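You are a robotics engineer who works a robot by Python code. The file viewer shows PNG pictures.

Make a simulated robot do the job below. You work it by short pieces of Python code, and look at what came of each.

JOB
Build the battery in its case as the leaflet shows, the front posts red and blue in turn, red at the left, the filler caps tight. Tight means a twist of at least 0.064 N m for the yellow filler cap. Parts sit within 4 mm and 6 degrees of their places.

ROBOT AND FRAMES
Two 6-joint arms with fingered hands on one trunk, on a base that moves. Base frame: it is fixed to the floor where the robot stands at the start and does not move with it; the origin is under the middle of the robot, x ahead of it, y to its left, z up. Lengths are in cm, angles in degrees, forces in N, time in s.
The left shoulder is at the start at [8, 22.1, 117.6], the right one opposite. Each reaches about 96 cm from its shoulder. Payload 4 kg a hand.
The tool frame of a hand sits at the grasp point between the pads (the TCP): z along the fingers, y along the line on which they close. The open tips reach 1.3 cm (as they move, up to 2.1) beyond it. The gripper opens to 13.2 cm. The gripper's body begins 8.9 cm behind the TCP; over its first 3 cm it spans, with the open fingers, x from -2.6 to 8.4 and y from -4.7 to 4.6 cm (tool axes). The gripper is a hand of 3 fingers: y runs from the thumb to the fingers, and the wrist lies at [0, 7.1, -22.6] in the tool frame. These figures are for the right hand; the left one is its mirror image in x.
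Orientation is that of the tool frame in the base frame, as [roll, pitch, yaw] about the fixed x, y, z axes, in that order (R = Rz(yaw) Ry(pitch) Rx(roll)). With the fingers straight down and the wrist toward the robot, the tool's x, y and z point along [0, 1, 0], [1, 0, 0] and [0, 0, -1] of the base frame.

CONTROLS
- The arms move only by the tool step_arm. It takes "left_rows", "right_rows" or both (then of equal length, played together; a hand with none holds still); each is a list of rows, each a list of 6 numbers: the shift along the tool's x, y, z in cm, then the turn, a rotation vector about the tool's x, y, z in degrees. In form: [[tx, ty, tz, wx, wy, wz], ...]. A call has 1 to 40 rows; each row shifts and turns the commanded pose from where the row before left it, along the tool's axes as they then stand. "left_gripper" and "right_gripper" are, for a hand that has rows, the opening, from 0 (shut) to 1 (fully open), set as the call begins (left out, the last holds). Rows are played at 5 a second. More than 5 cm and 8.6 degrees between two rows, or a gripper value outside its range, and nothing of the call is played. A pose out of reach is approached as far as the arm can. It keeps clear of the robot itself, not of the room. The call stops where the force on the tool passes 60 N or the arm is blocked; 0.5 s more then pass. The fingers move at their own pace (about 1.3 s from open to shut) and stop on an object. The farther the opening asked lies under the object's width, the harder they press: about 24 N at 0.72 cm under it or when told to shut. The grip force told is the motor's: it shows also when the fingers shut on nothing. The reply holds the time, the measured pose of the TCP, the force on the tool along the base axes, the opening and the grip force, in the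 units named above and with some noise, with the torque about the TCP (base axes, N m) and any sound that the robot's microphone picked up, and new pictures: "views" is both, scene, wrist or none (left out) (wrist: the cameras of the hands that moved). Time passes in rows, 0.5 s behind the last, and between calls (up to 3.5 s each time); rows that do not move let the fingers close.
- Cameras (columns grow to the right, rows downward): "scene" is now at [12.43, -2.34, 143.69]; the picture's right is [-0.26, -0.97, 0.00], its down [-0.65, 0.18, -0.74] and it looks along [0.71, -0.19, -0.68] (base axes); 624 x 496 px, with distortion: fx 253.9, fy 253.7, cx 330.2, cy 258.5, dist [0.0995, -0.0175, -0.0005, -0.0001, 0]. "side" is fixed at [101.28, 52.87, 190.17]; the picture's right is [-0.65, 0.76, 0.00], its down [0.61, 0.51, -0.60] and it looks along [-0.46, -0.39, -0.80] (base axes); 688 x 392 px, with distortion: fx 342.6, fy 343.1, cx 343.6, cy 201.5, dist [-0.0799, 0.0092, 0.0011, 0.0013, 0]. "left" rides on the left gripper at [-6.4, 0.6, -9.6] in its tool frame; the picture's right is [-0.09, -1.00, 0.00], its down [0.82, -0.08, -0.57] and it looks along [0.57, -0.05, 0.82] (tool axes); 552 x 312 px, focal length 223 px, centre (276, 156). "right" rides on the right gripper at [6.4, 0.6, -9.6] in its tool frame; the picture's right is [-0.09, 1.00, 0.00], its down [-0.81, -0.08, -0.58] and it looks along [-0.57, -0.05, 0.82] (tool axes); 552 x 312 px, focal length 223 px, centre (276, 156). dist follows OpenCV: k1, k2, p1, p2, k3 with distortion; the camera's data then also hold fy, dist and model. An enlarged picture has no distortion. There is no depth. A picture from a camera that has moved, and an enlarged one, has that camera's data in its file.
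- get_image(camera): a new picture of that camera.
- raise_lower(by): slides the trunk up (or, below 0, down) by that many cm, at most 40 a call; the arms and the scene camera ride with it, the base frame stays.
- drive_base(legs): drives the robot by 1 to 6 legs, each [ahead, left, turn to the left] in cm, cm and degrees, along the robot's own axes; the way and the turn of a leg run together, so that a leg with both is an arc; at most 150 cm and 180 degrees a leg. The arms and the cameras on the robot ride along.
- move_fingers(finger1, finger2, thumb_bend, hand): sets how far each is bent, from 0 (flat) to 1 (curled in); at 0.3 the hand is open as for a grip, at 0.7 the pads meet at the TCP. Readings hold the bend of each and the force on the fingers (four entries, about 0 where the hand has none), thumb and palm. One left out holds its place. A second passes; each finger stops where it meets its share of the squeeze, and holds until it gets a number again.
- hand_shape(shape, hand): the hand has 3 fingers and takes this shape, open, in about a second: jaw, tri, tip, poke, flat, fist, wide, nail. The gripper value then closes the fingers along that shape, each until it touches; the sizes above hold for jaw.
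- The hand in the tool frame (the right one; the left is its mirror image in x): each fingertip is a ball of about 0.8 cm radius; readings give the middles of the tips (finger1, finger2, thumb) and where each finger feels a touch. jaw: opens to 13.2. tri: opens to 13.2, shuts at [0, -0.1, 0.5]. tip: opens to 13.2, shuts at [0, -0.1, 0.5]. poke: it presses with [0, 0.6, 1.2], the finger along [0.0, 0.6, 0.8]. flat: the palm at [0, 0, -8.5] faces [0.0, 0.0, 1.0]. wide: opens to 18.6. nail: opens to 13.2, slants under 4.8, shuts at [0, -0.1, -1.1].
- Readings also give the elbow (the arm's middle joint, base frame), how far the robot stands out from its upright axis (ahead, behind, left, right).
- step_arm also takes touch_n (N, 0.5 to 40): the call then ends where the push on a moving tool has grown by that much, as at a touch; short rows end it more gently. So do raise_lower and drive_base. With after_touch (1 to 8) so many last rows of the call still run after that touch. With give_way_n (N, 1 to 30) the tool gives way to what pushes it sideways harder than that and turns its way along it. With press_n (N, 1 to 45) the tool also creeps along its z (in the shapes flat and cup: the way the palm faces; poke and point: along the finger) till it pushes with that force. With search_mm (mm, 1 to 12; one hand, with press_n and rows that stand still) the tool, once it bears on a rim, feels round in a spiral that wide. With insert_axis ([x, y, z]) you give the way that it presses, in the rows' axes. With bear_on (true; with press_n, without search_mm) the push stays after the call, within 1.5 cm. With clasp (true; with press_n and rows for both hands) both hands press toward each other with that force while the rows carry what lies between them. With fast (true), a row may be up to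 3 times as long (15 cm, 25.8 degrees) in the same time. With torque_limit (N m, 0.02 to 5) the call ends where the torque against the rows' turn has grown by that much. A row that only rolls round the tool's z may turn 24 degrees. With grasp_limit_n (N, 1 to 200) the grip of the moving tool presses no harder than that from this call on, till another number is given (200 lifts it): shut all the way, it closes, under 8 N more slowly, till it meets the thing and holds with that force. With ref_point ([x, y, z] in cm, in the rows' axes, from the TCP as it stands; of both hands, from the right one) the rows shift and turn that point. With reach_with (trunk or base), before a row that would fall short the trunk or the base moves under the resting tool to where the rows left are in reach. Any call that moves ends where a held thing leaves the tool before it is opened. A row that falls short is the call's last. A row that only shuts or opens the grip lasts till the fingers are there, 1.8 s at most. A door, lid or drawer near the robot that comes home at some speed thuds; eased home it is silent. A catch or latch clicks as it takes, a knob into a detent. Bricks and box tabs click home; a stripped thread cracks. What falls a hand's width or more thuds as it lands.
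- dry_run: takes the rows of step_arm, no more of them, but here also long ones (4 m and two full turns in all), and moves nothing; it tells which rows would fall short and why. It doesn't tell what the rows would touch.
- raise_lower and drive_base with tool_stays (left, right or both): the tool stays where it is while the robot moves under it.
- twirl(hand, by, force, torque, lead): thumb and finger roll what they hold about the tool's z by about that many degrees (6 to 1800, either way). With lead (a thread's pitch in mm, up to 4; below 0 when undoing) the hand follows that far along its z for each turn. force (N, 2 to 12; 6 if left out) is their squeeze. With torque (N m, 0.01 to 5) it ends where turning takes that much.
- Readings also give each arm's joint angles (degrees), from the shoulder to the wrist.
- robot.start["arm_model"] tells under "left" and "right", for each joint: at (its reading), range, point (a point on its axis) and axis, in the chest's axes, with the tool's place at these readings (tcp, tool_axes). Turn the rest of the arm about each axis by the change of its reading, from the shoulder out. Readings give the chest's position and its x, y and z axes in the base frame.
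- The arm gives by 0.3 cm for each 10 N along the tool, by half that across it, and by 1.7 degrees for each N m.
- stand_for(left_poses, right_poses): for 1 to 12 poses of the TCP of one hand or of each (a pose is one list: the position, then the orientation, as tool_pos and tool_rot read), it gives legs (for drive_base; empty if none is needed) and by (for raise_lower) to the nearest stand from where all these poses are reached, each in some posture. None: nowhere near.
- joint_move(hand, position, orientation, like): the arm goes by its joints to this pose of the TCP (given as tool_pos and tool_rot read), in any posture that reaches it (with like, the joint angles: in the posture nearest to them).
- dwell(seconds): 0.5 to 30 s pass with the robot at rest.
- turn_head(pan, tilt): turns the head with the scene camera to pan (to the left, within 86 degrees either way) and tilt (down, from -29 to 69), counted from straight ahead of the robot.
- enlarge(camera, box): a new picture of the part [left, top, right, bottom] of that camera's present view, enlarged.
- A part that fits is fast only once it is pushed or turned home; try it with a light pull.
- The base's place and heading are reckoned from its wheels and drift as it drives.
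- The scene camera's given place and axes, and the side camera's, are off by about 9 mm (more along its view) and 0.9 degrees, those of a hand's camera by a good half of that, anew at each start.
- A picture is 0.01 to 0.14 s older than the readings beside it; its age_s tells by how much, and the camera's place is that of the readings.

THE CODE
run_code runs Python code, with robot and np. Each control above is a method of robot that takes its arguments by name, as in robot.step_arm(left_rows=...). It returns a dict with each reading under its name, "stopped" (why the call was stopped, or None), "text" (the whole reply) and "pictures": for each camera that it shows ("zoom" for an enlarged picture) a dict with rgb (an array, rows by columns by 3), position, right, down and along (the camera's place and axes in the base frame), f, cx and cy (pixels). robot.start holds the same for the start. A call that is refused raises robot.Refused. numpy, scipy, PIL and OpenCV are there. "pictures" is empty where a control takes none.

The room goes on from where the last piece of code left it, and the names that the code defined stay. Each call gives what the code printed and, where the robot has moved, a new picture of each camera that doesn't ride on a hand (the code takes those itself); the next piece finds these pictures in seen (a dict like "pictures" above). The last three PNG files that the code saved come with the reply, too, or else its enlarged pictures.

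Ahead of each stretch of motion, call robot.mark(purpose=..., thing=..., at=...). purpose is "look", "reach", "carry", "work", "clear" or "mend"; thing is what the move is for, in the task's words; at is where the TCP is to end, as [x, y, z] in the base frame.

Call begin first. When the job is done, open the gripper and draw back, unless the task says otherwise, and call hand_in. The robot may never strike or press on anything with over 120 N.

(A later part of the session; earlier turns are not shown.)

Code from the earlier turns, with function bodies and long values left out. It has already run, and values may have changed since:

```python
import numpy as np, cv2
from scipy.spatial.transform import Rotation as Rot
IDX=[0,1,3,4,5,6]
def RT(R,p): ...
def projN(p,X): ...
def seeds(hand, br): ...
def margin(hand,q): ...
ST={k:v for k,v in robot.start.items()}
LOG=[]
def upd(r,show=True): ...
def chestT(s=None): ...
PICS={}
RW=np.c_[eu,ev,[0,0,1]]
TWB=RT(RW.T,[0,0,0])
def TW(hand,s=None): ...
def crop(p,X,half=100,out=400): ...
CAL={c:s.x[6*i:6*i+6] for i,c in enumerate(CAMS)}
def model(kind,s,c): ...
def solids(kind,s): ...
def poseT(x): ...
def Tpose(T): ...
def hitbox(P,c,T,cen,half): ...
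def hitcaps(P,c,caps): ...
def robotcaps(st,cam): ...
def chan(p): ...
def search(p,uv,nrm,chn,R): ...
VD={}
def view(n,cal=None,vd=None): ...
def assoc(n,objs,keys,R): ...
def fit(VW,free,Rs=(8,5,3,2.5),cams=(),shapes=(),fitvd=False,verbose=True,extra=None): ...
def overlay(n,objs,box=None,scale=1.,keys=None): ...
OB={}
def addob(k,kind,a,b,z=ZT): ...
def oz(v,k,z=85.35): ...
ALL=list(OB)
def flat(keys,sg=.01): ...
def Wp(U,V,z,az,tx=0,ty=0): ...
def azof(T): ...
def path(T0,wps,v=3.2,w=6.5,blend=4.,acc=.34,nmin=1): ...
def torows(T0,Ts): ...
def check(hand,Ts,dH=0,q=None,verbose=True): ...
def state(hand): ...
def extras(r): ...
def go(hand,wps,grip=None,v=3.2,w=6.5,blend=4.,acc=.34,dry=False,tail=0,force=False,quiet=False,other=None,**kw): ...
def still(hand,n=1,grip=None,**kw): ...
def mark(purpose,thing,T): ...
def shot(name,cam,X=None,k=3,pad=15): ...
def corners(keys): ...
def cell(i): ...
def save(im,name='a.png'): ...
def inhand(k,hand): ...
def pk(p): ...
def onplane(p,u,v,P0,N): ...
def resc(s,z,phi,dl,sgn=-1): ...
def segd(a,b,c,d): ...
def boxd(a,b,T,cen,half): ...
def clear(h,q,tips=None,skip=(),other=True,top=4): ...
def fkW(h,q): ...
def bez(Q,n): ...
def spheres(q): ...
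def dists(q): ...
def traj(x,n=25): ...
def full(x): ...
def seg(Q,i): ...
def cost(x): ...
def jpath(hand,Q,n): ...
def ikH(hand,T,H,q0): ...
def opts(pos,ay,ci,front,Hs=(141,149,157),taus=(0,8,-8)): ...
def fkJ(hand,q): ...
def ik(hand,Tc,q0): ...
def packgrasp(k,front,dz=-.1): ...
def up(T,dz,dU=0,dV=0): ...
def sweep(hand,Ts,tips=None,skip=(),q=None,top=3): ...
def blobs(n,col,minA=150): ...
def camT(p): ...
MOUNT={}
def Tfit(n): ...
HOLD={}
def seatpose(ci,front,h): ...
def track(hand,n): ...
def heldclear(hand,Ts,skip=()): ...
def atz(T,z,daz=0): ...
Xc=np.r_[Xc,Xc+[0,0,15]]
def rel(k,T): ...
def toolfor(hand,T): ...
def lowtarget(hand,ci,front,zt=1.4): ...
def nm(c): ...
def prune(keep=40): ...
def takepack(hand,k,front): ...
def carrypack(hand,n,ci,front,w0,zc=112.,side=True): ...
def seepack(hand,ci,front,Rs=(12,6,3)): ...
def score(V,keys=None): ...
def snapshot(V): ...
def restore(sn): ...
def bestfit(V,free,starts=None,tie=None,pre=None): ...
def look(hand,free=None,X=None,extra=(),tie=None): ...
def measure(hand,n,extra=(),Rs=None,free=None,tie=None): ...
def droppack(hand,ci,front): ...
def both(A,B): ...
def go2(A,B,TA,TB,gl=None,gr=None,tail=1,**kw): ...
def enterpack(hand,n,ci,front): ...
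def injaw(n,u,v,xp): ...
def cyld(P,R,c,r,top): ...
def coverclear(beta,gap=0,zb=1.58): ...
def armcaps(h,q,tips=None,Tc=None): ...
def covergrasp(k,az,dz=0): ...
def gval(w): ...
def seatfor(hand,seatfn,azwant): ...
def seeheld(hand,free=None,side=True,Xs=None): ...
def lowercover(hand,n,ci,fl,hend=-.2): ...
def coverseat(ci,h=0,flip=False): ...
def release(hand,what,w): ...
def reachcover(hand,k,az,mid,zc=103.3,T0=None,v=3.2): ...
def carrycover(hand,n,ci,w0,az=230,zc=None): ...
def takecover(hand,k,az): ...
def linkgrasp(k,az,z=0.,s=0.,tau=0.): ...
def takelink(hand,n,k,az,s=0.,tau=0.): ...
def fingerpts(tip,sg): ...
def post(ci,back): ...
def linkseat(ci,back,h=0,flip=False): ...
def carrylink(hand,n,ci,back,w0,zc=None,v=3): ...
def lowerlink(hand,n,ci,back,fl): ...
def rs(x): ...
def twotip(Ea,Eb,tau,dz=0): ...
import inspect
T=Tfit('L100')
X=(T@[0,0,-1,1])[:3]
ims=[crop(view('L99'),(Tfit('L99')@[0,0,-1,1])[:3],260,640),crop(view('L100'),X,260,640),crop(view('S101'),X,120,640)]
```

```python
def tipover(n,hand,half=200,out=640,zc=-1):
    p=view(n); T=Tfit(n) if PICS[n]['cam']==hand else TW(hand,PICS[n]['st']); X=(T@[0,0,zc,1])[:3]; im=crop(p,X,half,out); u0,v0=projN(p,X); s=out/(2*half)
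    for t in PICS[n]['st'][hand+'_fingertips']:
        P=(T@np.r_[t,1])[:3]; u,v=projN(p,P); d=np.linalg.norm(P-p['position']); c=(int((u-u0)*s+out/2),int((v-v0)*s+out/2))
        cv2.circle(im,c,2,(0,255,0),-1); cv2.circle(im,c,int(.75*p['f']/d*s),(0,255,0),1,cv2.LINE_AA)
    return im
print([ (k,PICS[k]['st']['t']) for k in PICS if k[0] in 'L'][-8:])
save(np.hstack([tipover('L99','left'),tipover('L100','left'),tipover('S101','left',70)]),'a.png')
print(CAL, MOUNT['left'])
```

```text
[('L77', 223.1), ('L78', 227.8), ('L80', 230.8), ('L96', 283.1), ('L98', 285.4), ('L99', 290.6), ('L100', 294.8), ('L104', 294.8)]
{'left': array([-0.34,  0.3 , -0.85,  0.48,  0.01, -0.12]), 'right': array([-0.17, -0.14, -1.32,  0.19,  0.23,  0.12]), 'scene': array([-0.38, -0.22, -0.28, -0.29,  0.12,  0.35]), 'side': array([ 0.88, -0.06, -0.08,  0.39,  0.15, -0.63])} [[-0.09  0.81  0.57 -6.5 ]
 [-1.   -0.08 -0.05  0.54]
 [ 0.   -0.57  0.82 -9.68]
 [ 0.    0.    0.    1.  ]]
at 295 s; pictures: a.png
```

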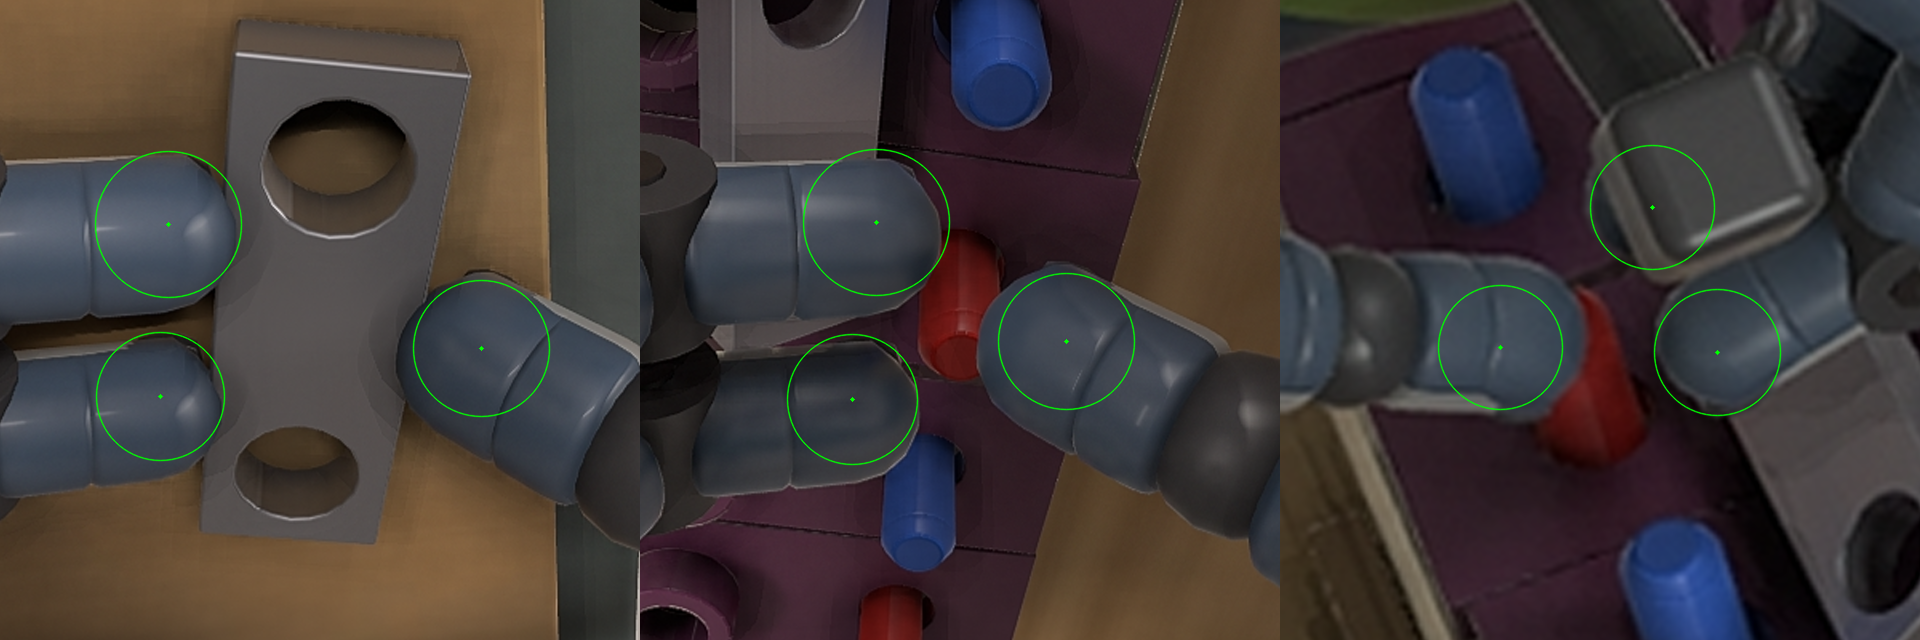

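```python
def twotip2(Ea,Eb,tau,a=(0,-3.85,.42),b=(1.2,3.75,.52),az=261,dz=0):
    a=np.array(a,float); b=np.array(b,float); d=(b-a)/np.linalg.norm(b-a); D=(Eb-Ea)/np.linalg.norm(Eb-Ea)
    R0=Wp(0,0,0,az,0,0)[:3,:3]; v=np.cross(R0@d,D); R=Rot.from_rotvec(v/np.linalg.norm(v)*np.arcsin(np.linalg.norm(v))).as_matrix()@R0
    R=Rot.from_rotvec(D*np.radians(tau)*np.sign(D@R[:,1])).as_matrix()@R
    return RT(R,(Ea+Eb)/2-R@(a+b)/2+[0,0,dz])
TL=poseT(OB['L1']['x']); Ea=(TL@[3.096,.15,.415,1])[:3]; Eb=(TL@[-3.096,.15,.415,1])[:3]; print(Ea,Eb)
for H in (147.5,152,155,158):
    for tau in (0,5,10,15,20,30,45):
        out=[]
        for dz in (0,2,3.5):
            T=twotip2(Ea,Eb,tau,dz=dz); q,e=ikH('left',T,H,seeds('left','B+')); out.append('%.2f/%.0f'%(e,margin('left',q)))
        T=twotip2(Eb,Ea,-tau,b=(-1.2,3.75,.52),az=99); q2,e2=ikH('right',T,H,seeds('right','B+')); q3,e3=ikH('left',T,H,seeds('left','B-'))
        print(H,tau,'L B+',out,q[IDX].round(0),'| R B+ %.2f/%.0f'%(e2,margin('right',q2)),'L B- %.2f/%.0f'%(e3,margin('left',q3)),T[:3,2].round(2))
```

```text
[66.   19.58 99.36] [66.09 13.39 99.35]
147.5 0 L B+ ['3.21/0', '4.28/0', '5.08/0'] [ -27.    9.  108.  -44. -115.  -94.] | R B+ 5.60/0 L B- 0.00/17 [-0.    0.02 -1.  ]
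147.5 5 L B+ ['1.90/0', '2.93/0', '3.70/0'] [ -29.    7.  111.  -46. -115.  -92.] | R B+ 4.60/0 L B- 0.00/21 [ 0.09  0.02 -1.  ]
147.5 10 L B+ ['0.59/0', '1.58/0', '2.31/0'] [ -31.    5.  114.  -48. -115.  -88.] | R B+ 3.56/0 L B- 0.00/25 [ 0.17  0.02 -0.98]
147.5 15 L B+ ['0.00/2', '0.24/0', '0.94/0'] [ -33.    4.  116.  -50. -115.  -85.] | R B+ 2.50/0 L B- 0.00/26 [ 0.26  0.02 -0.97]
147.5 20 L B+ ['0.00/5', '0.00/3', '0.00/1'] [ -35.    2.  117.  -52. -114.  -81.] | R B+ 1.44/0 L B- 0.00/24 [ 0.34  0.02 -0.94]
147.5 30 L B+ ['0.00/11', '0.00/9', '0.00/7'] [ -39.   -3.  120.  -55. -108.  -72.] | R B+ 0.00/1 L B- 0.00/22 [ 0.5   0.02 -0.87]
147.5 45 L B+ ['0.00/19', '0.00/17', '0.00/16'] [-44. -10. 120. -63. -99. -55.] | R B+ 0.00/7 L B- 0.00/23 [ 0.71  0.02 -0.71]
152 0 L B+ ['0.73/0', '1.84/0', '2.66/0'] [ -28.    8.  103.  -42. -115.  -90.] | R B+ 2.84/0 L B- 0.00/23 [-0.    0.02 -1.  ]
152 5 L B+ ['0.00/1', '0.58/0', '1.37/0'] [ -30.    7.  106.  -44. -115.  -86.] | R B+ 2.00/0 L B- 0.00/27 [ 0.09  0.02 -1.  ]
152 10 L B+ ['0.00/4', '0.00/2', '0.09/0'] [ -32.    5.  108.  -46. -115.  -83.] | R B+ 1.09/0 L B- 0.00/31 [ 0.17  0.02 -0.98]
152 15 L B+ ['0.00/7', '0.00/4', '0.00/3'] [ -34.    3.  111.  -48. -112.  -79.] | R B+ 0.17/0 L B- 0.00/32 [ 0.26  0.02 -0.97]
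152 20 L B+ ['0.00/10', '0.00/7', '0.00/6'] [ -35.   -0.  112.  -49. -109.  -75.] | R B+ 0.00/2 L B- 0.00/31 [ 0.34  0.02 -0.94]
152 30 L B+ ['0.00/15', '0.00/13', '0.00/12'] [ -39.   -5.  114.  -54. -103.  -65.] | R B+ 0.00/6 L B- 0.00/29 [ 0.5   0.02 -0.87]
152 45 L B+ ['0.00/22', '0.00/21', '0.00/20'] [-44. -11. 113. -62. -95. -48.] | R B+ 0.00/10 L B- 0.00/30 [ 0.71  0.02 -0.71]
155 0 L B+ ['0.00/2', '0.16/0', '1.01/0'] [ -29.    9.   99.  -41. -115.  -86.] | R B+ 0.92/0 L B- 0.00/27 [-0.    0.02 -1.  ]
155 5 L B+ ['0.00/5', '0.00/2', '0.00/0'] [ -31.    7.  102.  -43. -115.  -83.] | R B+ 0.17/0 L B- 0.00/31 [ 0.09  0.02 -1.  ]
155 10 L B+ ['0.00/7', '0.00/5', '0.00/3'] [ -32.    4.  105.  -45. -112.  -79.] | R B+ 0.00/1 L B- 0.00/36 [ 0.17  0.02 -0.98]
155 15 L B+ ['0.00/10', '0.00/8', '0.00/6'] [ -34.    1.  107.  -46. -109.  -75.] | R B+ 0.00/3 L B- 0.00/37 [ 0.26  0.02 -0.97]
155 20 L B+ ['0.00/13', '0.00/11', '0.00/9'] [ -35.   -1.  108.  -48. -106.  -71.] | R B+ 0.00/5 L B- 0.00/35 [ 0.34  0.02 -0.94]
155 30 L B+ ['0.00/18', '0.00/16', '0.00/15'] [ -39.   -6.  110.  -53. -100.  -61.] | R B+ 0.00/9 L B- 0.00/34 [ 0.5   0.02 -0.87]
155 45 L B+ ['0.00/25', '0.00/23', '0.00/22'] [-44. -12. 109. -62. -93. -44.] | R B+ 0.00/13 L B- 0.00/36 [ 0.71  0.02 -0.71]
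158 0 L B+ ['0.00/6', '0.00/3', '0.00/1'] [ -29.    9.   95.  -40. -114.  -83.] | R B+ 0.00/2 L B- 0.00/31 [-0.    0.02 -1.  ]
158 5 L B+ ['0.00/8', '0.00/6', '0.00/4'] [ -31.    6.   98.  -42. -111.  -79.] | R B+ 0.00/4 L B- 0.00/35 [ 0.09  0.02 -1.  ]
158 10 L B+ ['0.00/11', '0.00/9', '0.00/7'] [ -32.    3.  100.  -43. -108.  -76.] | R B+ 0.00/5 L B- 0.00/40 [ 0.17  0.02 -0.98]
158 15 L B+ ['0.00/14', '0.00/11', '0.00/10'] [ -34.    1.  102.  -45. -105.  -72.] | R B+ 0.00/7 L B- 0.00/41 [ 0.26  0.02 -0.97]
158 20 L B+ ['0.00/16', '0.00/14', '0.00/12'] [ -35.   -2.  104.  -47. -103.  -67.] | R B+ 0.00/9 L B- 0.00/40 [ 0.34  0.02 -0.94]
158 30 L B+ ['0.00/21', '0.00/19', '0.00/18'] [-39.  -6. 105. -52. -97. -57.] | R B+ 0.00/12 L B- 0.00/39 [ 0.5   0.02 -0.87]
158 45 L B+ ['0.00/27', '0.00/25', '0.00/24'] [-44. -11. 103. -62. -91. -39.] | R B+ 0.00/15 L B- 0.00/41 [ 0.71  0.02 -0.71]
at 295 s; pictures: none, as the robot has not moved
```

```python
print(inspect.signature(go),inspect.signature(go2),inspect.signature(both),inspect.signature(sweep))
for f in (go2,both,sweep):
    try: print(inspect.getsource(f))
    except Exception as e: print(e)
Et=np.array([66.08,13.39,99.45]); Ef=np.array([66.04,19.58,99.33])
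def Gend(tau,dz=0): return twotip2(Ef,Et,-tau,a=(-1.2,3.72,.5),b=(0,-3.75,.4),az=99,dz=dz)
def Gend(tau,dz=0): return twotip2(Et,Ef,-tau,a=(0,-3.75,.4),b=(-1.2,3.72,.5),az=99,dz=dz)
for tau in (5,8):
    T=Gend(tau); print(Tpose(T),T[:3,2],azof(T),[(T@np.r_[t,1])[:3].round(2) for t in ((1.2,3.72,.5),(-1.2,3.72,.5),(0,-3.75,.4))])
    for dz in (0,2,3.5):
        q,e=ikH('right',Gend(tau,dz),157.5,seeds('right','B+')); print(tau,dz,e,margin('right',q),q[IDX].round(0))
for P in ((84,46,112,220),(80,46,112,215),(88,42,112,229)):
    q,e=ikH('left',Wp(*P),157.5,seeds('left','B+')); print(P,e,margin('left',q),q[IDX].round(0))
```

```text
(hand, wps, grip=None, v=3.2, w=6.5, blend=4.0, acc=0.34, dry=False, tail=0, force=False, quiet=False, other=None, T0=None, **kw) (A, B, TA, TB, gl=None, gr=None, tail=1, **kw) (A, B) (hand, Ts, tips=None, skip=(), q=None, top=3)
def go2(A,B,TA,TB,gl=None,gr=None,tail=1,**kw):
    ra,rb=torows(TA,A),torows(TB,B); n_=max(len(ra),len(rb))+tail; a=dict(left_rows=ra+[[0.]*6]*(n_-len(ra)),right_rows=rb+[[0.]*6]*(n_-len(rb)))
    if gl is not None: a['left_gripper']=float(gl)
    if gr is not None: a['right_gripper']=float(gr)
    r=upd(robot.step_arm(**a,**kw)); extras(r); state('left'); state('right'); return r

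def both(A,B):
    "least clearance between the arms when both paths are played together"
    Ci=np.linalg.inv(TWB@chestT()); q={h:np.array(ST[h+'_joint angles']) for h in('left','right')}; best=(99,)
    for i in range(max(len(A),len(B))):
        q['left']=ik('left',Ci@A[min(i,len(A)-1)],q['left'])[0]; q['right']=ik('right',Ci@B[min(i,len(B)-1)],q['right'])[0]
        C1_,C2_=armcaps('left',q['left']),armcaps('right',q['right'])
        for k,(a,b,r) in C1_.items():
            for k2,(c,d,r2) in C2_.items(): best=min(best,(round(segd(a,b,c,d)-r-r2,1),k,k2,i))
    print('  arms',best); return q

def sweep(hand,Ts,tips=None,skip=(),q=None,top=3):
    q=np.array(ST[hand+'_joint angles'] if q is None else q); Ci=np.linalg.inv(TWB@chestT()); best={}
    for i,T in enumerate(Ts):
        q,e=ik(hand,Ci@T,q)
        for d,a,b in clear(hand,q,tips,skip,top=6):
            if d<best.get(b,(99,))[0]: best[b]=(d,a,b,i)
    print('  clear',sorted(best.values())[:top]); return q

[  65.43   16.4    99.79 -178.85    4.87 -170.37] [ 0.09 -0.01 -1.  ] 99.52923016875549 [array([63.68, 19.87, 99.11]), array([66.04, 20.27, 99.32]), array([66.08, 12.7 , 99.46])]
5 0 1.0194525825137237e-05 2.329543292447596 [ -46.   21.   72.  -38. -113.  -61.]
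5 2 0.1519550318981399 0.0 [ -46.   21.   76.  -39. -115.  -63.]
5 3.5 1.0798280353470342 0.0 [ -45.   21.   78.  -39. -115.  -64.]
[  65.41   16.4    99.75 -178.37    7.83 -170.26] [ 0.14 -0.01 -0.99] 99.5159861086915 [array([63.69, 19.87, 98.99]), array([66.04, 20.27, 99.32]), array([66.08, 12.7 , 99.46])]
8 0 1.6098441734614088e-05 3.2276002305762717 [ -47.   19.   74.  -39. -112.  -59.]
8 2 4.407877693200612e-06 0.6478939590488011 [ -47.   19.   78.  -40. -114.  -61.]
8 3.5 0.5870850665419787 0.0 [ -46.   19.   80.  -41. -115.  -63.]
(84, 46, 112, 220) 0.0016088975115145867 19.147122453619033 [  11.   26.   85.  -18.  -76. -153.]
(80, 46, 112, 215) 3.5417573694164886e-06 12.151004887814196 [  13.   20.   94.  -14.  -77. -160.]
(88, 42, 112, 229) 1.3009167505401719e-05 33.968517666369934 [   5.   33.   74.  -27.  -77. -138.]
at 295 s; pictures: none, as the robot has not moved
```

```python
mark('mend','link',up(TW('left'),10.5))
r=upd(robot.raise_lower(by=10.5)); extras(r); state('left'); state('right')
TL0,TR0=TW('left'),TW('right')
Hv=Gend(15,3.0)
A=path(TL0,[Wp(84,46,112,220)],v=3.5,w=6)
B=path(TR0,[Wp(66,-2,105.5,120,0,-9),Hv],v=3.2,w=6,blend=8,acc=.3)
print(len(A),len(B)); check('left',A); check('right',B); both(A,B)
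tipsP=[[1.2,4.75,.5],[-1.2,4.75,.5],[0,-4.8,.4]]
sweep('left',A); sweep('right',B[6:],tips=tipsP,top=6)
print(Wp(66,-2,105.5,120,0,-9)[:3,2],Hv[:3,2])
```

```text
left t 296.6 pos [ 68.36  16.   111.97] az 181.60 lean [-0.49 -0.21] F [-0.54  0.01 -0.3 ] M [ 0.02 -0.02  0.  ] w 0.03 grip 6.1 H 157.99
right t 296.6 pos [ 67.92 -21.96 117.38] az 144.80 lean [0.06 0.08] F [ 0.72 -0.47  0.  ] M [ 0.03 -0.01 -0.04] w 2.88 grip 0.2 H 157.99
12 16
  check left n 12 err 0.00@9 margin 12.5 elbow z 121 step 5 end [  11.   26.   85.  -18.  -75. -153.]
  check right n 16 err 0.00@12 margin 2.2 elbow z 120 step 8 end [ -49.   16.   82.  -44. -113.  -57.]
  arms (np.float64(3.6), 'fore', 'wrist', 15)
  clear [(10.0, 'g2', 'wall', 11), (12.0, 'f0', 'P2', 0), (12.0, 'f1', 'P1', 0)]
  clear [(-4.4, 'body', 'o_g1', 7), (-4.4, 'body', 'o_m1', 7), (-4.1, 'body', 'o_g0', 8), (-4.1, 'body', 'o_m0', 8), (-3.0, 'wrist', 'o_fore', 6), (-3.0, 'wrist', 'o_wrist', 5)]
[ 0.14  0.08 -0.99] [ 0.26 -0.   -0.97]
at 297 s; pictures: scene, side
```

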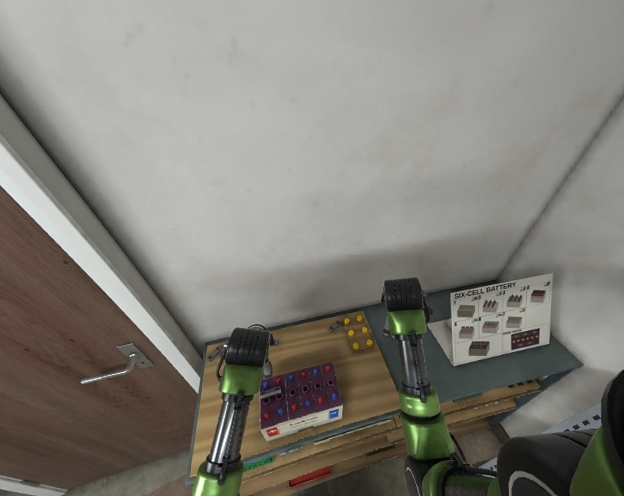

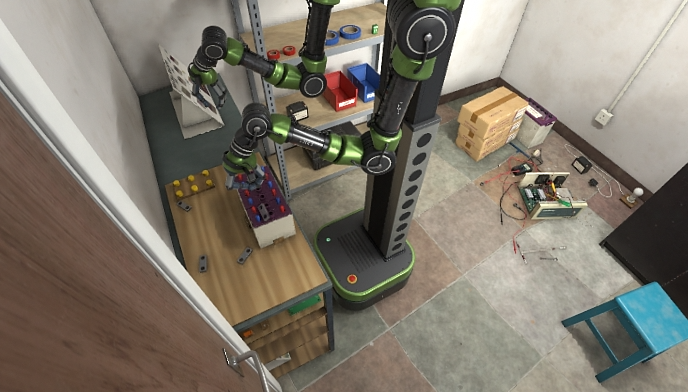

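```python
print(Xc.min(0),Xc.max(0))
s=nm('S'); shot(s,'side',Xc,6,4); c=nm('C'); shot(c,'scene',Xc,6,4); n=nm('L'); shot(n,'left')
x0=OB['L1']['x'].copy()
bestfit({m:ALL for m in (n,s,c,'L104','S102')},{'L1':[0,1,2,3,4,5]}); print(x0,OB['L1']['x'],VD[s],VD[c])
X=np.array([66,16.,99])
def ov(n,X,half,out=600,keys=None):
    u,v=projN(view(n),np.array(X,float)); im=overlay(n,ALL,[u-half,v-half,u+half,v+half],out/(2*half),keys); o=np.zeros((out,out,3),np.uint8); o[:im.shape[0],:im.shape[1]]=im[:out,:out]; return o
save(np.hstack([ov(n,X,200),ov(s,X,130),ov(c,X,100)]),'a.png')
def rotab(T,p,d,a):
    R=Rot.from_rotvec(np.array(d,float)/np.linalg.norm(d)*np.radians(a)).as_matrix(); return RT(R,p-R@p)@T
Tend=up(Gend(46),1.0,2.6,-.6)
for P in ((84,46,112,220),(82,49,113,222),(80,50,114,222)):
    A=path(TL0,[Wp(*P)],v=3.5,w=6); print(P); check('left',A); both(A,B+[Gend(8),Gend(25,2),Gend(46,2),Tend])
```

```text
[58.   -4.52 84.61] [ 71.47  20.13 111.74]
L107 score 2773 vd [ 0.22  0.02 -0.02  0.05 -0.01  0.06] [('L107', 'L1', 78, 0.14), ('S105', 'L1', 77, 0.21), ('C106', 'L1', 71, 0.4), ('L104', 'L1', 38, 0.14), ('S102', 'L1', 41, 0.22)]
[65.91 16.49 98.93 38.53 -0.13 90.83] [65.91 16.49 98.94 38.48 -0.07 90.82] [-0.01  0.    0.04  0.01 -0.02  0.03] [ 0.   -0.01  0.02  0.02  0.03 -0.  ]
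(84, 46, 112, 220)
  check left n 12 err 0.00@9 margin 12.5 elbow z 121 step 5 end [  11.   26.   85.  -18.  -75. -153.]
  arms (np.float64(2.9), 'upper', 'wrist', 17)
(82, 49, 113, 222)
  check left n 13 err 0.00@10 margin 11.8 elbow z 121 step 4 end [  15.   25.   88.  -17.  -77. -155.]
  arms (np.float64(3.9), 'upper', 'wrist', 18)
(80, 50, 114, 222)
  check left n 13 err 0.00@10 margin 11.1 elbow z 121 step 4 end [  16.   23.   93.  -16.  -79. -157.]
  arms (np.float64(4.0), 'upper', 'wrist', 18)
at 297 s; pictures: a.png
```

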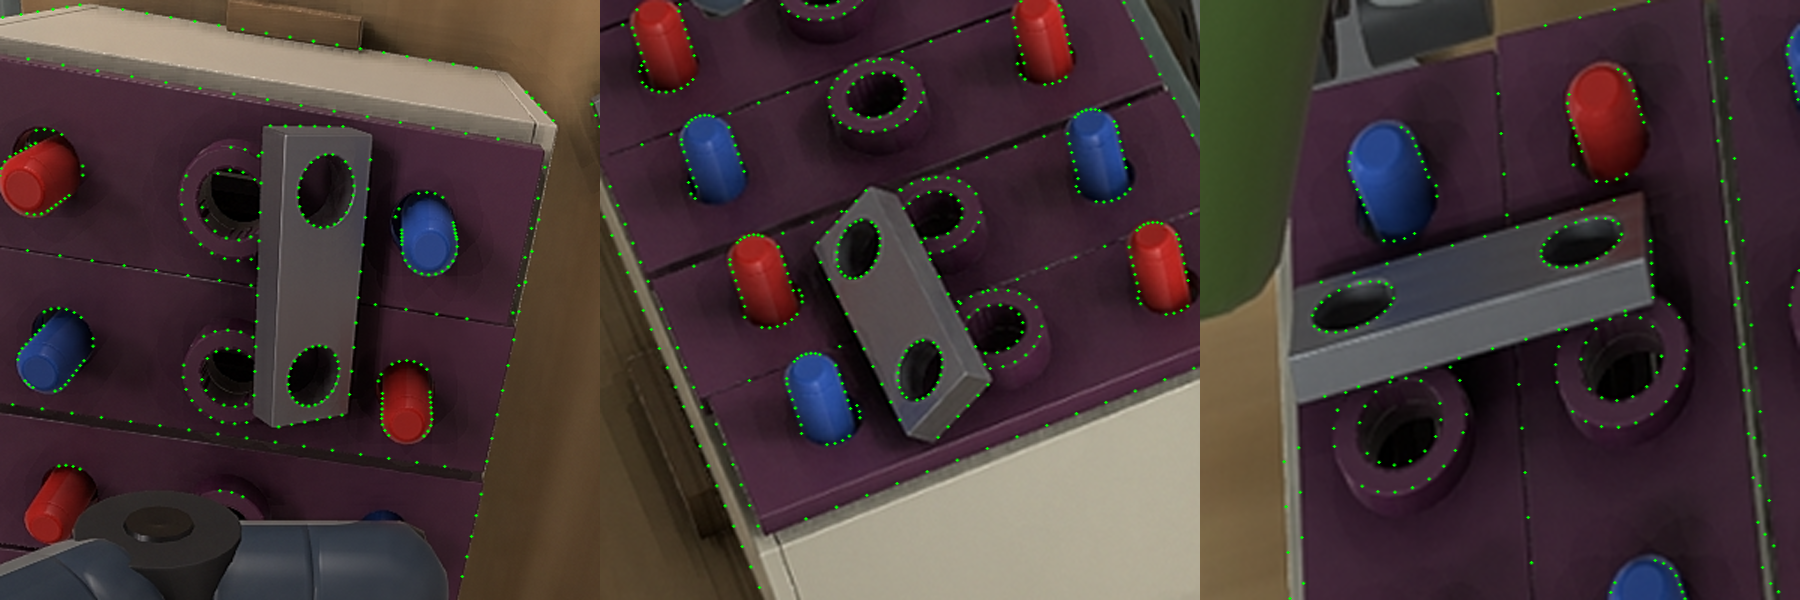

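```python
A=path(TL0,[Wp(82,49,113,222)],v=3.5,w=6)
def sweep2(hand,Ts,tips=None,skip=(),top=5):
    q=np.array(ST[hand+'_joint angles']); Ci=np.linalg.inv(TWB@chestT()); best={}
    for i,T in enumerate(Ts):
        q,e=ik(hand,Ci@T,q)
        for d,a,b in clear(hand,q,tips,skip,other=False,top=8):
            if d<best.get(b,(99,))[0]: best[b]=(d,a,b,i)
    print('  clear',sorted(best.values())[:top])
sweep2('right',B,tipsP); both(A,B)
mark('mend','link',Hv)
r=go2(A,B,TL0,TR0,gl=gval(3.3),gr=gval(8.0),grasp_limit_n=8)
r=upd(robot.move_fingers(finger1=0.3,hand='right')); extras(r); print(ST['right_bend'],ST['right_fingertips'])
n=look('right'); print(Tpose(np.linalg.inv(Hv)@Tfit(n)))
s=nm('S'); shot(s,'side',Xc,6,4)
save(np.hstack([ov(n,X,450,800),ov(s,X,170,800)]),'a.png')
```

```text
clear [(1.4, 'f1', 'L1', 14), (1.9, 'f0', 'C1', 14), (2.0, 'f2', 'P3', 14), (2.3, 'f0', 'P2', 13), (2.3, 'f2', 'P5', 12)]
  arms (np.float64(5.3), 'fore', 'wrist', 15)
left t 301.0 pos [ 82.05  49.14 112.96] az 221.90 lean [ 0.07 -0.07] F [ 0.15  0.17 -0.4 ] M [ 0.   -0.01  0.03] w 3.29 grip 0.0 H 157.89
right t 301.0 pos [ 65.34  16.24 102.82] az 99.58 lean [14.88 -0.14] F [-0.72  0.47  0.3 ] M [ 0.01 -0.03  0.  ] w 8.02 grip 0.2 H 157.89
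[0.4, 0.46, 0.45] [[1.21, 5.7, 0.69], [-1.14, 4.81, 0.48], [0.02, -4.9, 0.47]]
R108 score 685 vd [-0.12  0.02  0.05 -0.01 -0.04 -0.03] []
[-0.08 -0.28 -0.11 -0.16  0.18 -0.3 ]
at 302 s; pictures: scene, side, a.png
```

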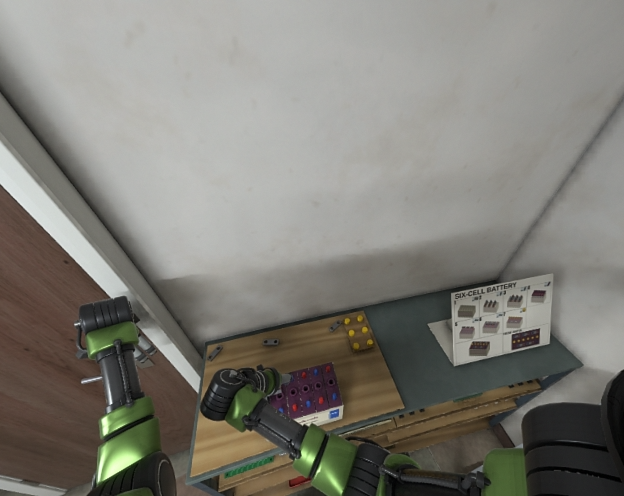

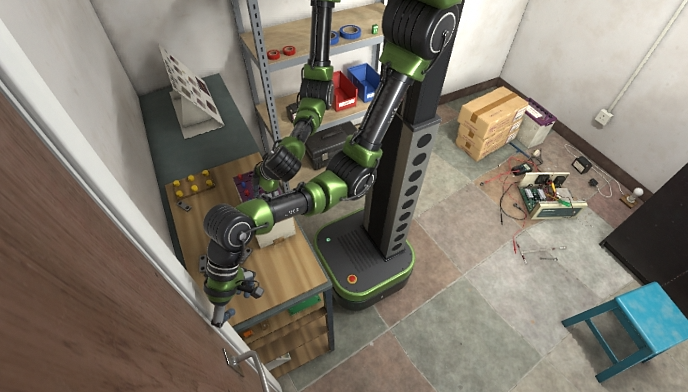

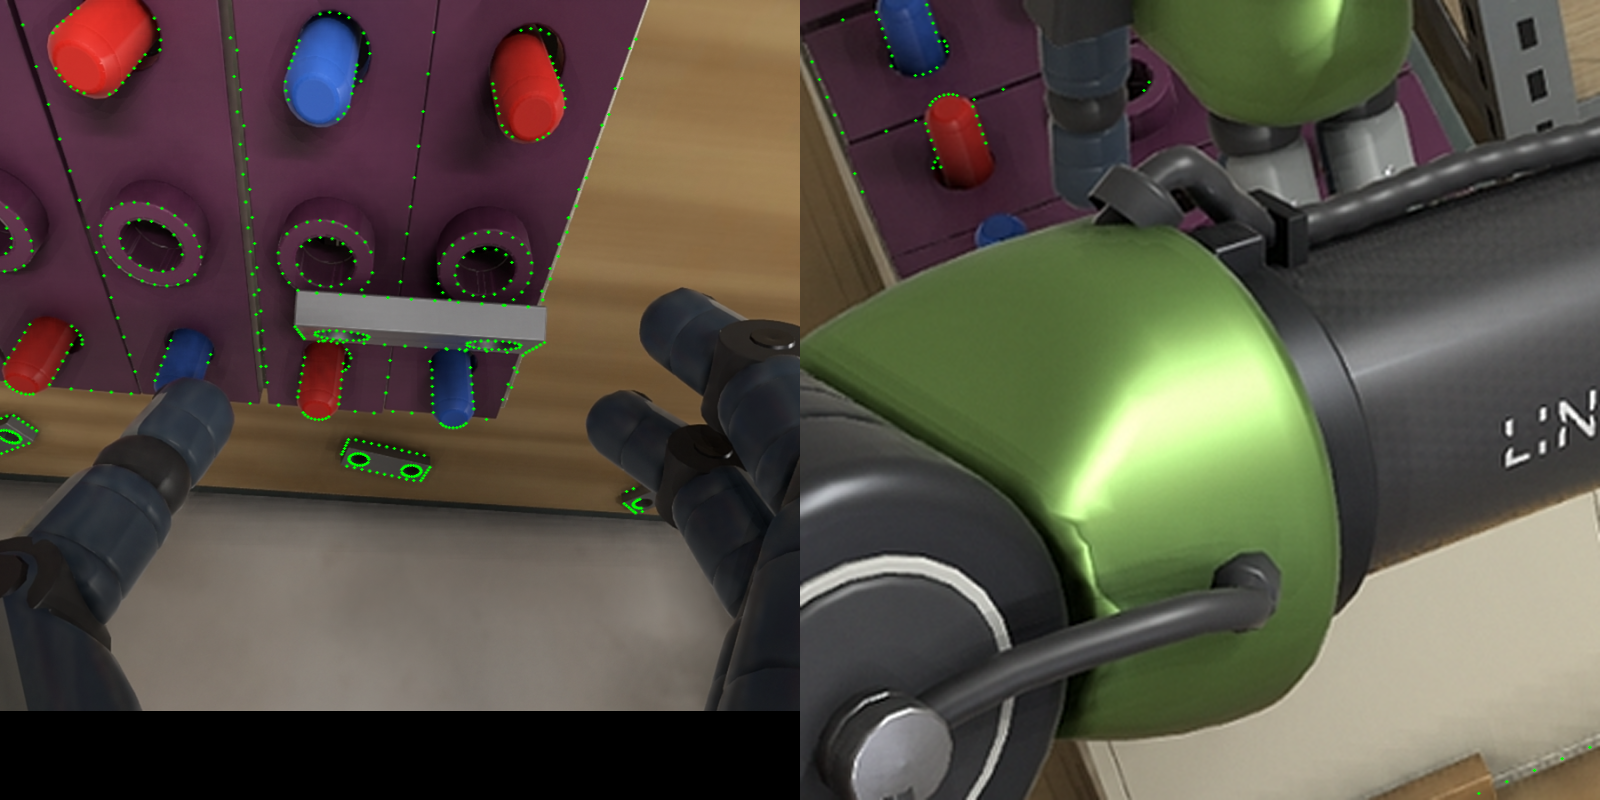

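```python
r=upd(robot.move_fingers(finger2=0.485,thumb_bend=0.475,hand='right')); extras(r); print(ST['right_bend'],ST['right_fingertips'],ST['t'])
```

```text
[0.36, 0.48, 0.46] [[1.19, 6.41, 0.7], [-1.16, 4.57, 0.47], [0.03, -4.67, 0.51]] 303.8
at 304 s; pictures: scene, side
```

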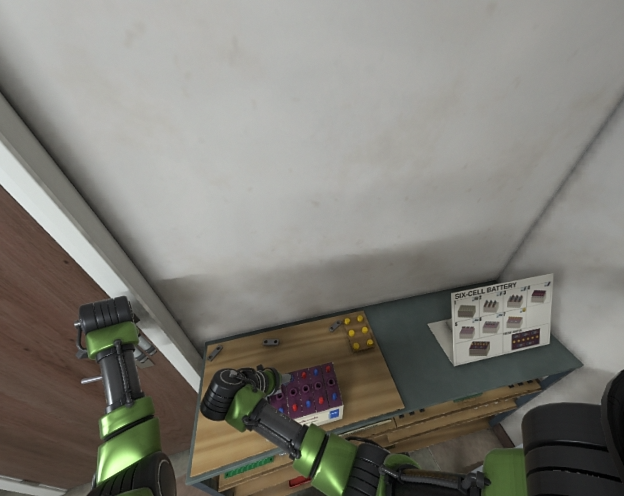

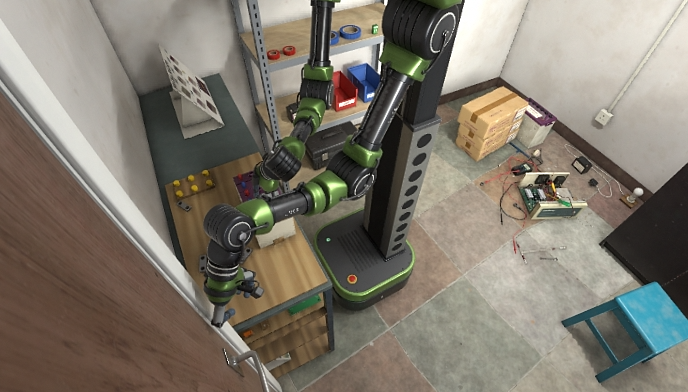

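```python
G=Gend(8); mark('mend','link',G)
go('right',[Gend(10,1.3),G],T0=Tfit(n),v=.8,w=2.5,blend=.6,touch_n=2.5,tail=1)
print(ST['right_bend'],ST['right_fingertips'],ST['right_finger forces'],ST['right_touch'])
n=look('right',{'L1':[0,1,2,3,4,5]}); print(Tpose(np.linalg.inv(G)@Tfit(n)),OB['L1']['x'])
def tipsin(hand,n,k):
    M=np.linalg.inv(poseT(OB[k]['x']))@Tfit(n); return np.array([(M@np.r_[t,1])[:3] for t in ST[hand+'_fingertips']])
print(tipsin('right',n,'L1'))
save(ov(n,X,450,900),'a.png')
```

```text
check right n 6 err 0.00@2 margin 2.2 elbow z 123 step 2 end [ -47.   19.   74.  -39. -111.  -58.]
right t 305.7 pos [65.32 16.44 99.76] az 99.46 lean [ 7.96 -0.46] F [-0.06 -0.13 -0.1 ] M [ 0.01  0.   -0.01] w 10.62 grip 0.1 H 157.89
[0.3, 0.48, 0.46] [[1.14, 7.44, 0.45], [-1.16, 4.57, 0.47], [0.03, -4.67, 0.51]] [0.0, 0.0, 0.0, 0.0, 0.0, 0.0] [None, [-1.08, 2.24, 1.4], None]
R110 score 573 vd [-0.21  0.14 -0.02  0.08 -0.06  0.12] [('R110', 'L1', 73, 0.6)]
[0.06 0.   0.02 0.08 0.14 0.06] [65.99 16.43 98.84 36.49 -1.47 92.03]
[[ 7.21  2.07 -1.67]
 [ 4.68  0.21  0.25]
 [-4.63  0.38  0.52]]
at 306 s; pictures: scene, side, a.png
```

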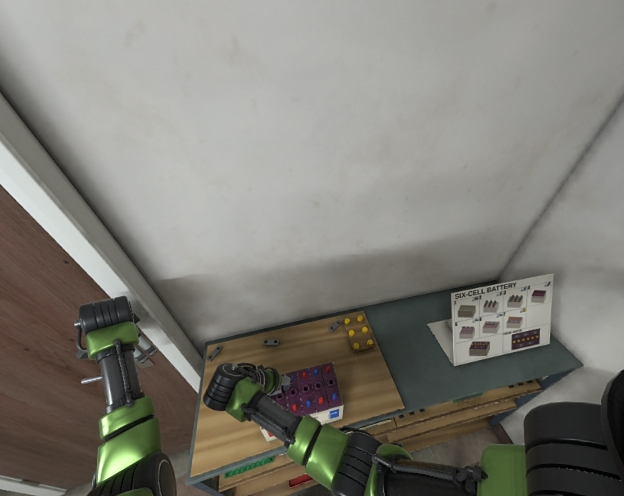

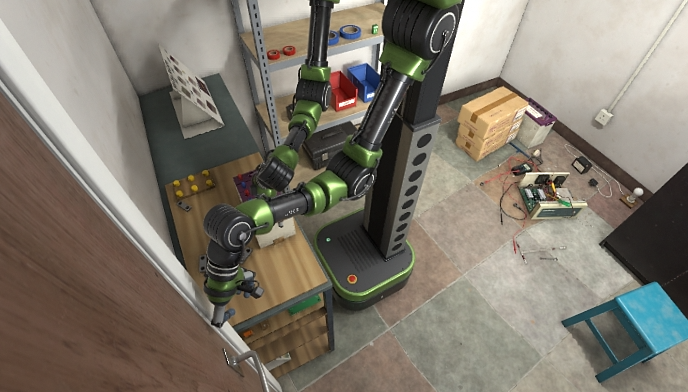

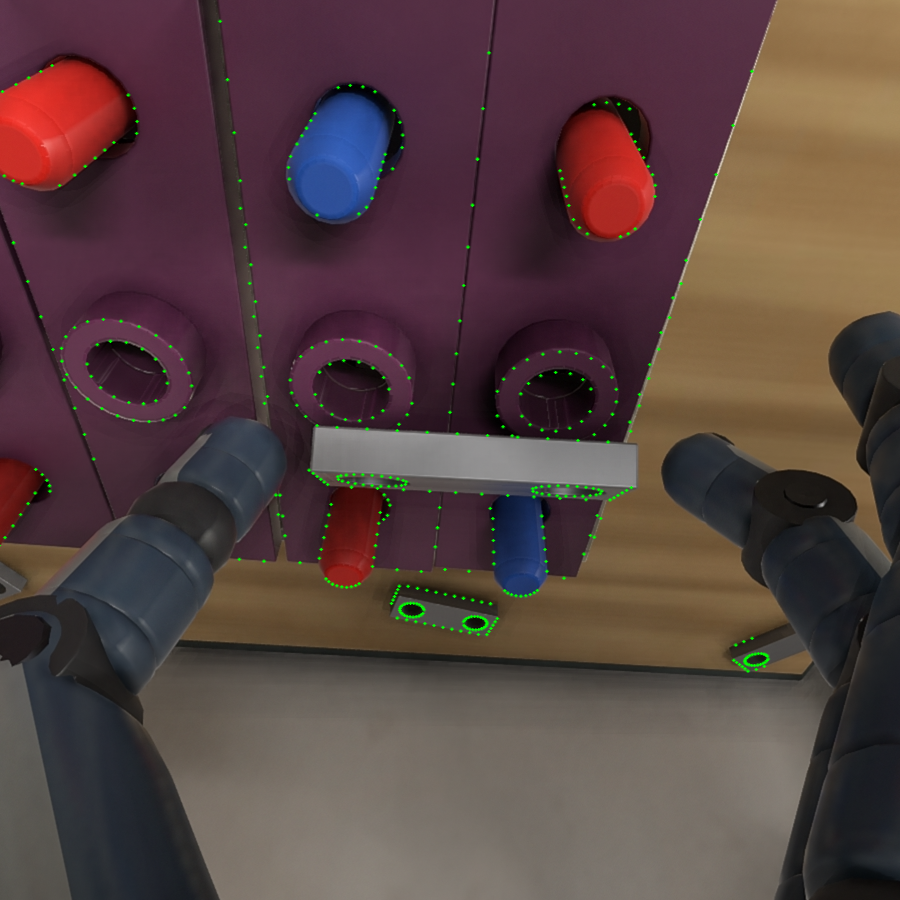

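```python
OB['L1']['x']=np.array([65.91,16.49,98.94,38.48,-0.07,90.82]); bestfit({n:ALL},{}); print(tipsin('right',n,'L1'))
go('right',[up(TW('right'),-.13,-.08)],v=.3,touch_n=2.5,quiet=True)
r=upd(robot.move_fingers(finger2=0.7,thumb_bend=0.7,hand='right')); extras(r); state('right'); print(ST['right_bend'],ST['right_fingertips'],ST['right_finger forces'],r.get('right_touch'))
n=look('right'); print(tipsin('right',n,'L1'))
save(ov(n,X,300,900),'a.png')
```

```text
R110 score 533 vd [-0.21  0.14 -0.02  0.08 -0.06  0.13] []
[[ 7.09  2.11 -1.72]
 [ 4.6   0.24  0.24]
 [-4.71  0.12  0.45]]
right t 306.6 pos [65.28 16.52 99.6 ] az 99.46 lean [ 7.96 -0.46] F [-0.19  1.32  0.9 ] M [-0.02 -0.03  0.04] w 10.62 grip 0.0 H 157.89
right t 307.9 pos [65.31 16.36 99.64] az 99.45 lean [ 8.06 -0.45] F [ 0.49 -0.99  2.1 ] M [0.04 0.   0.02] w 9.49 grip 3.0 H 157.90
[0.3, 0.51, 0.58] [[1.14, 7.44, 0.45], [-1.18, 3.86, 0.79], [0.03, -3.58, 0.64]] [0.0, 1.9, 0.1, 0.0, 3.3, 0.0] [None, [-0.95, 3.3, 0.83], [-0.01, -2.84, 0.72]]
R111 score 493 vd [-0.11 -0.    0.01  0.01  0.04  0.  ] []
[[ 7.06  2.1  -1.82]
 [ 3.87 -0.08  0.02]
 [-3.67  0.12  0.13]]
at 308 s; pictures: scene, side, a.png
```

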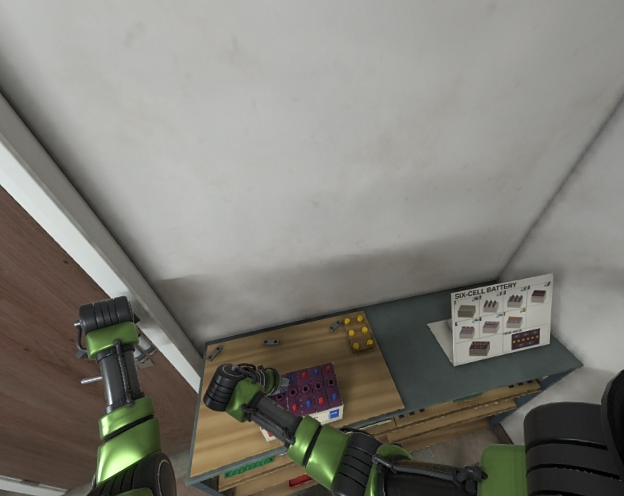

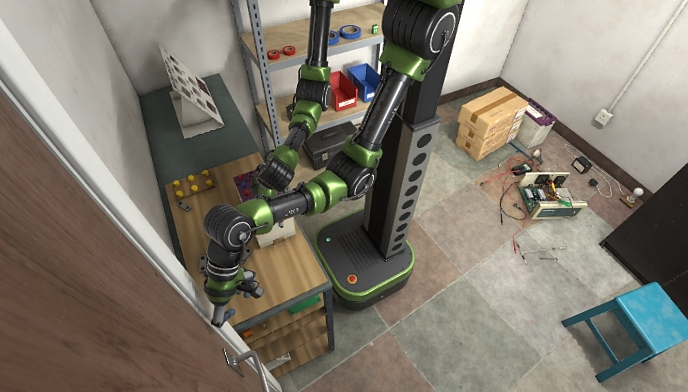

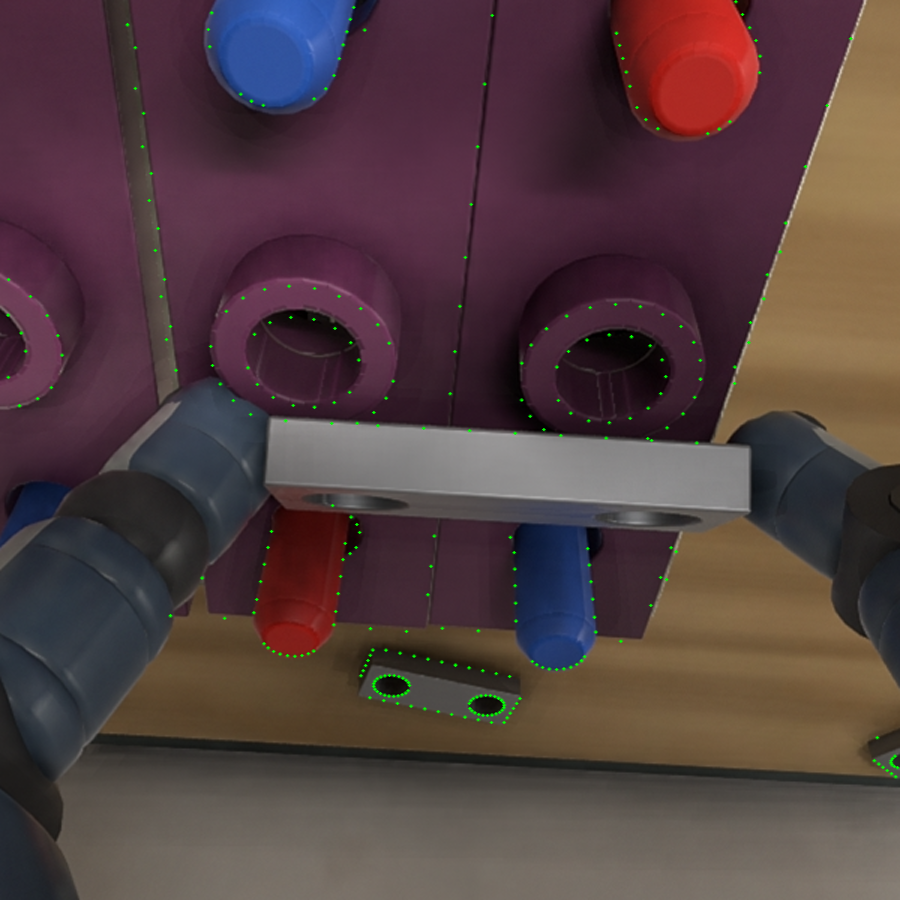

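```python
still('right',2); print(ST['right_bend'],ST['right_fingertips'],ST['right_finger forces'],ST.get('right_touch'))
n=nm('R'); shot(n,'right'); save(crop(view(n),X,300,900),'a.png')
```

```text
right t 308.5 pos [65.3  16.38 99.64] az 99.55 lean [ 8.06 -0.43] F [ 1.92 -1.09  1.6 ] M [-0.04 -0.01  0.04] w 9.55 grip 3.2 H 157.90
[0.3, 0.51, 0.58] [[1.14, 7.44, 0.45], [-1.18, 3.86, 0.79], [0.03, -3.58, 0.64]] [0.0, 2.4, 0.0, 0.0, 3.5, 0.1] [None, [-1.01, 3.19, 0.79], [0.06, -3.01, 0.79]]
at 309 s; pictures: scene, side, a.png
```

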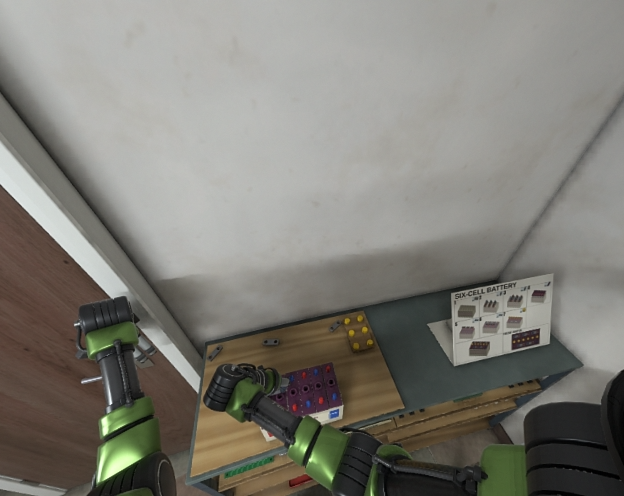

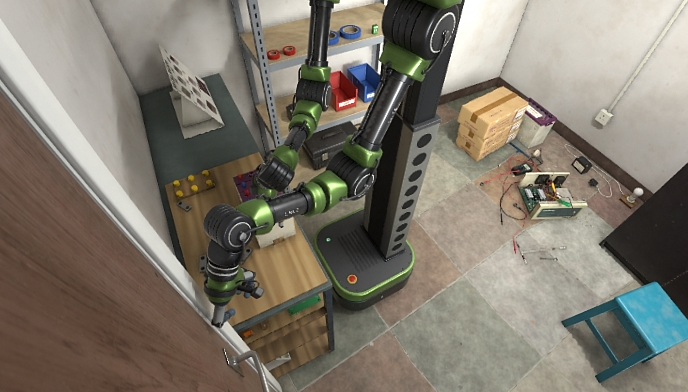

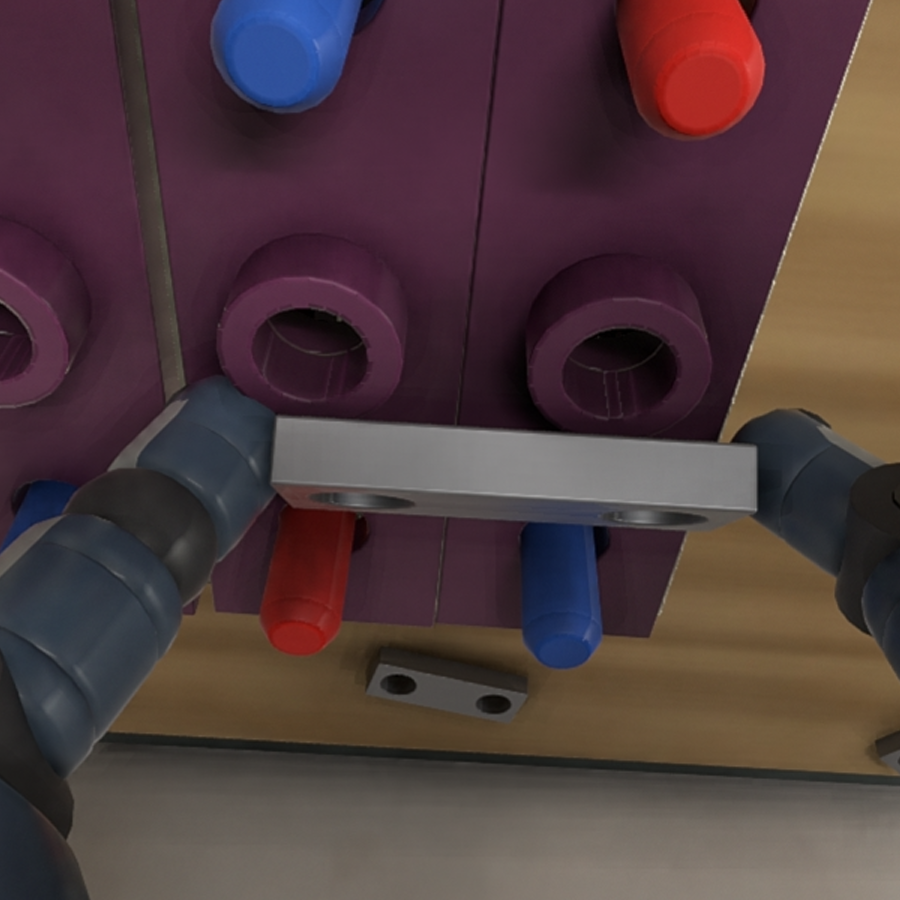

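```python
bestfit({n:ALL},{}); HOLD['right']=('L1',np.linalg.inv(Tfit(n))@poseT(OB['L1']['x']))
mark('mend','link',up(TW('right'),.6,.15))
go('right',[up(TW('right'),.6,.15)],v=.6,quiet=True,grasp_limit_n=12); print(ST['right_bend'],ST['right_fingertips'],ST['right_finger forces'],ST.get('right_touch'))
n=nm('R'); shot(n,'right'); bestfit({n:[k for k in ALL if k!='L1']},{}); track('right',n); save(np.hstack([crop(view(n),X,300,900),ov(n,X,300,900)]),'a.png')
```

```text
R112 score 494 vd [-0.11  0.    0.01  0.02  0.05  0.01] []
right t 309.5 pos [ 65.41  16.48 100.26] az 99.37 lean [ 7.95 -0.38] F [-0.14  0.91 -0.8 ] M [-0.   -0.02  0.01] w 9.49 grip 2.9 H 157.89
[0.3, 0.51, 0.58] [[1.14, 7.44, 0.45], [-1.18, 3.86, 0.79], [0.03, -3.58, 0.64]] [0.0, 2.8, 0.0, 0.1, 2.7, 0.0] [None, [-1.14, 3.27, 0.77], [-0.02, -2.82, 0.66]]
R113 score 542 vd [-0.27 -0.03  0.06 -0.   -0.02 -0.03] []
at 310 s; pictures: scene, side, a.png
```

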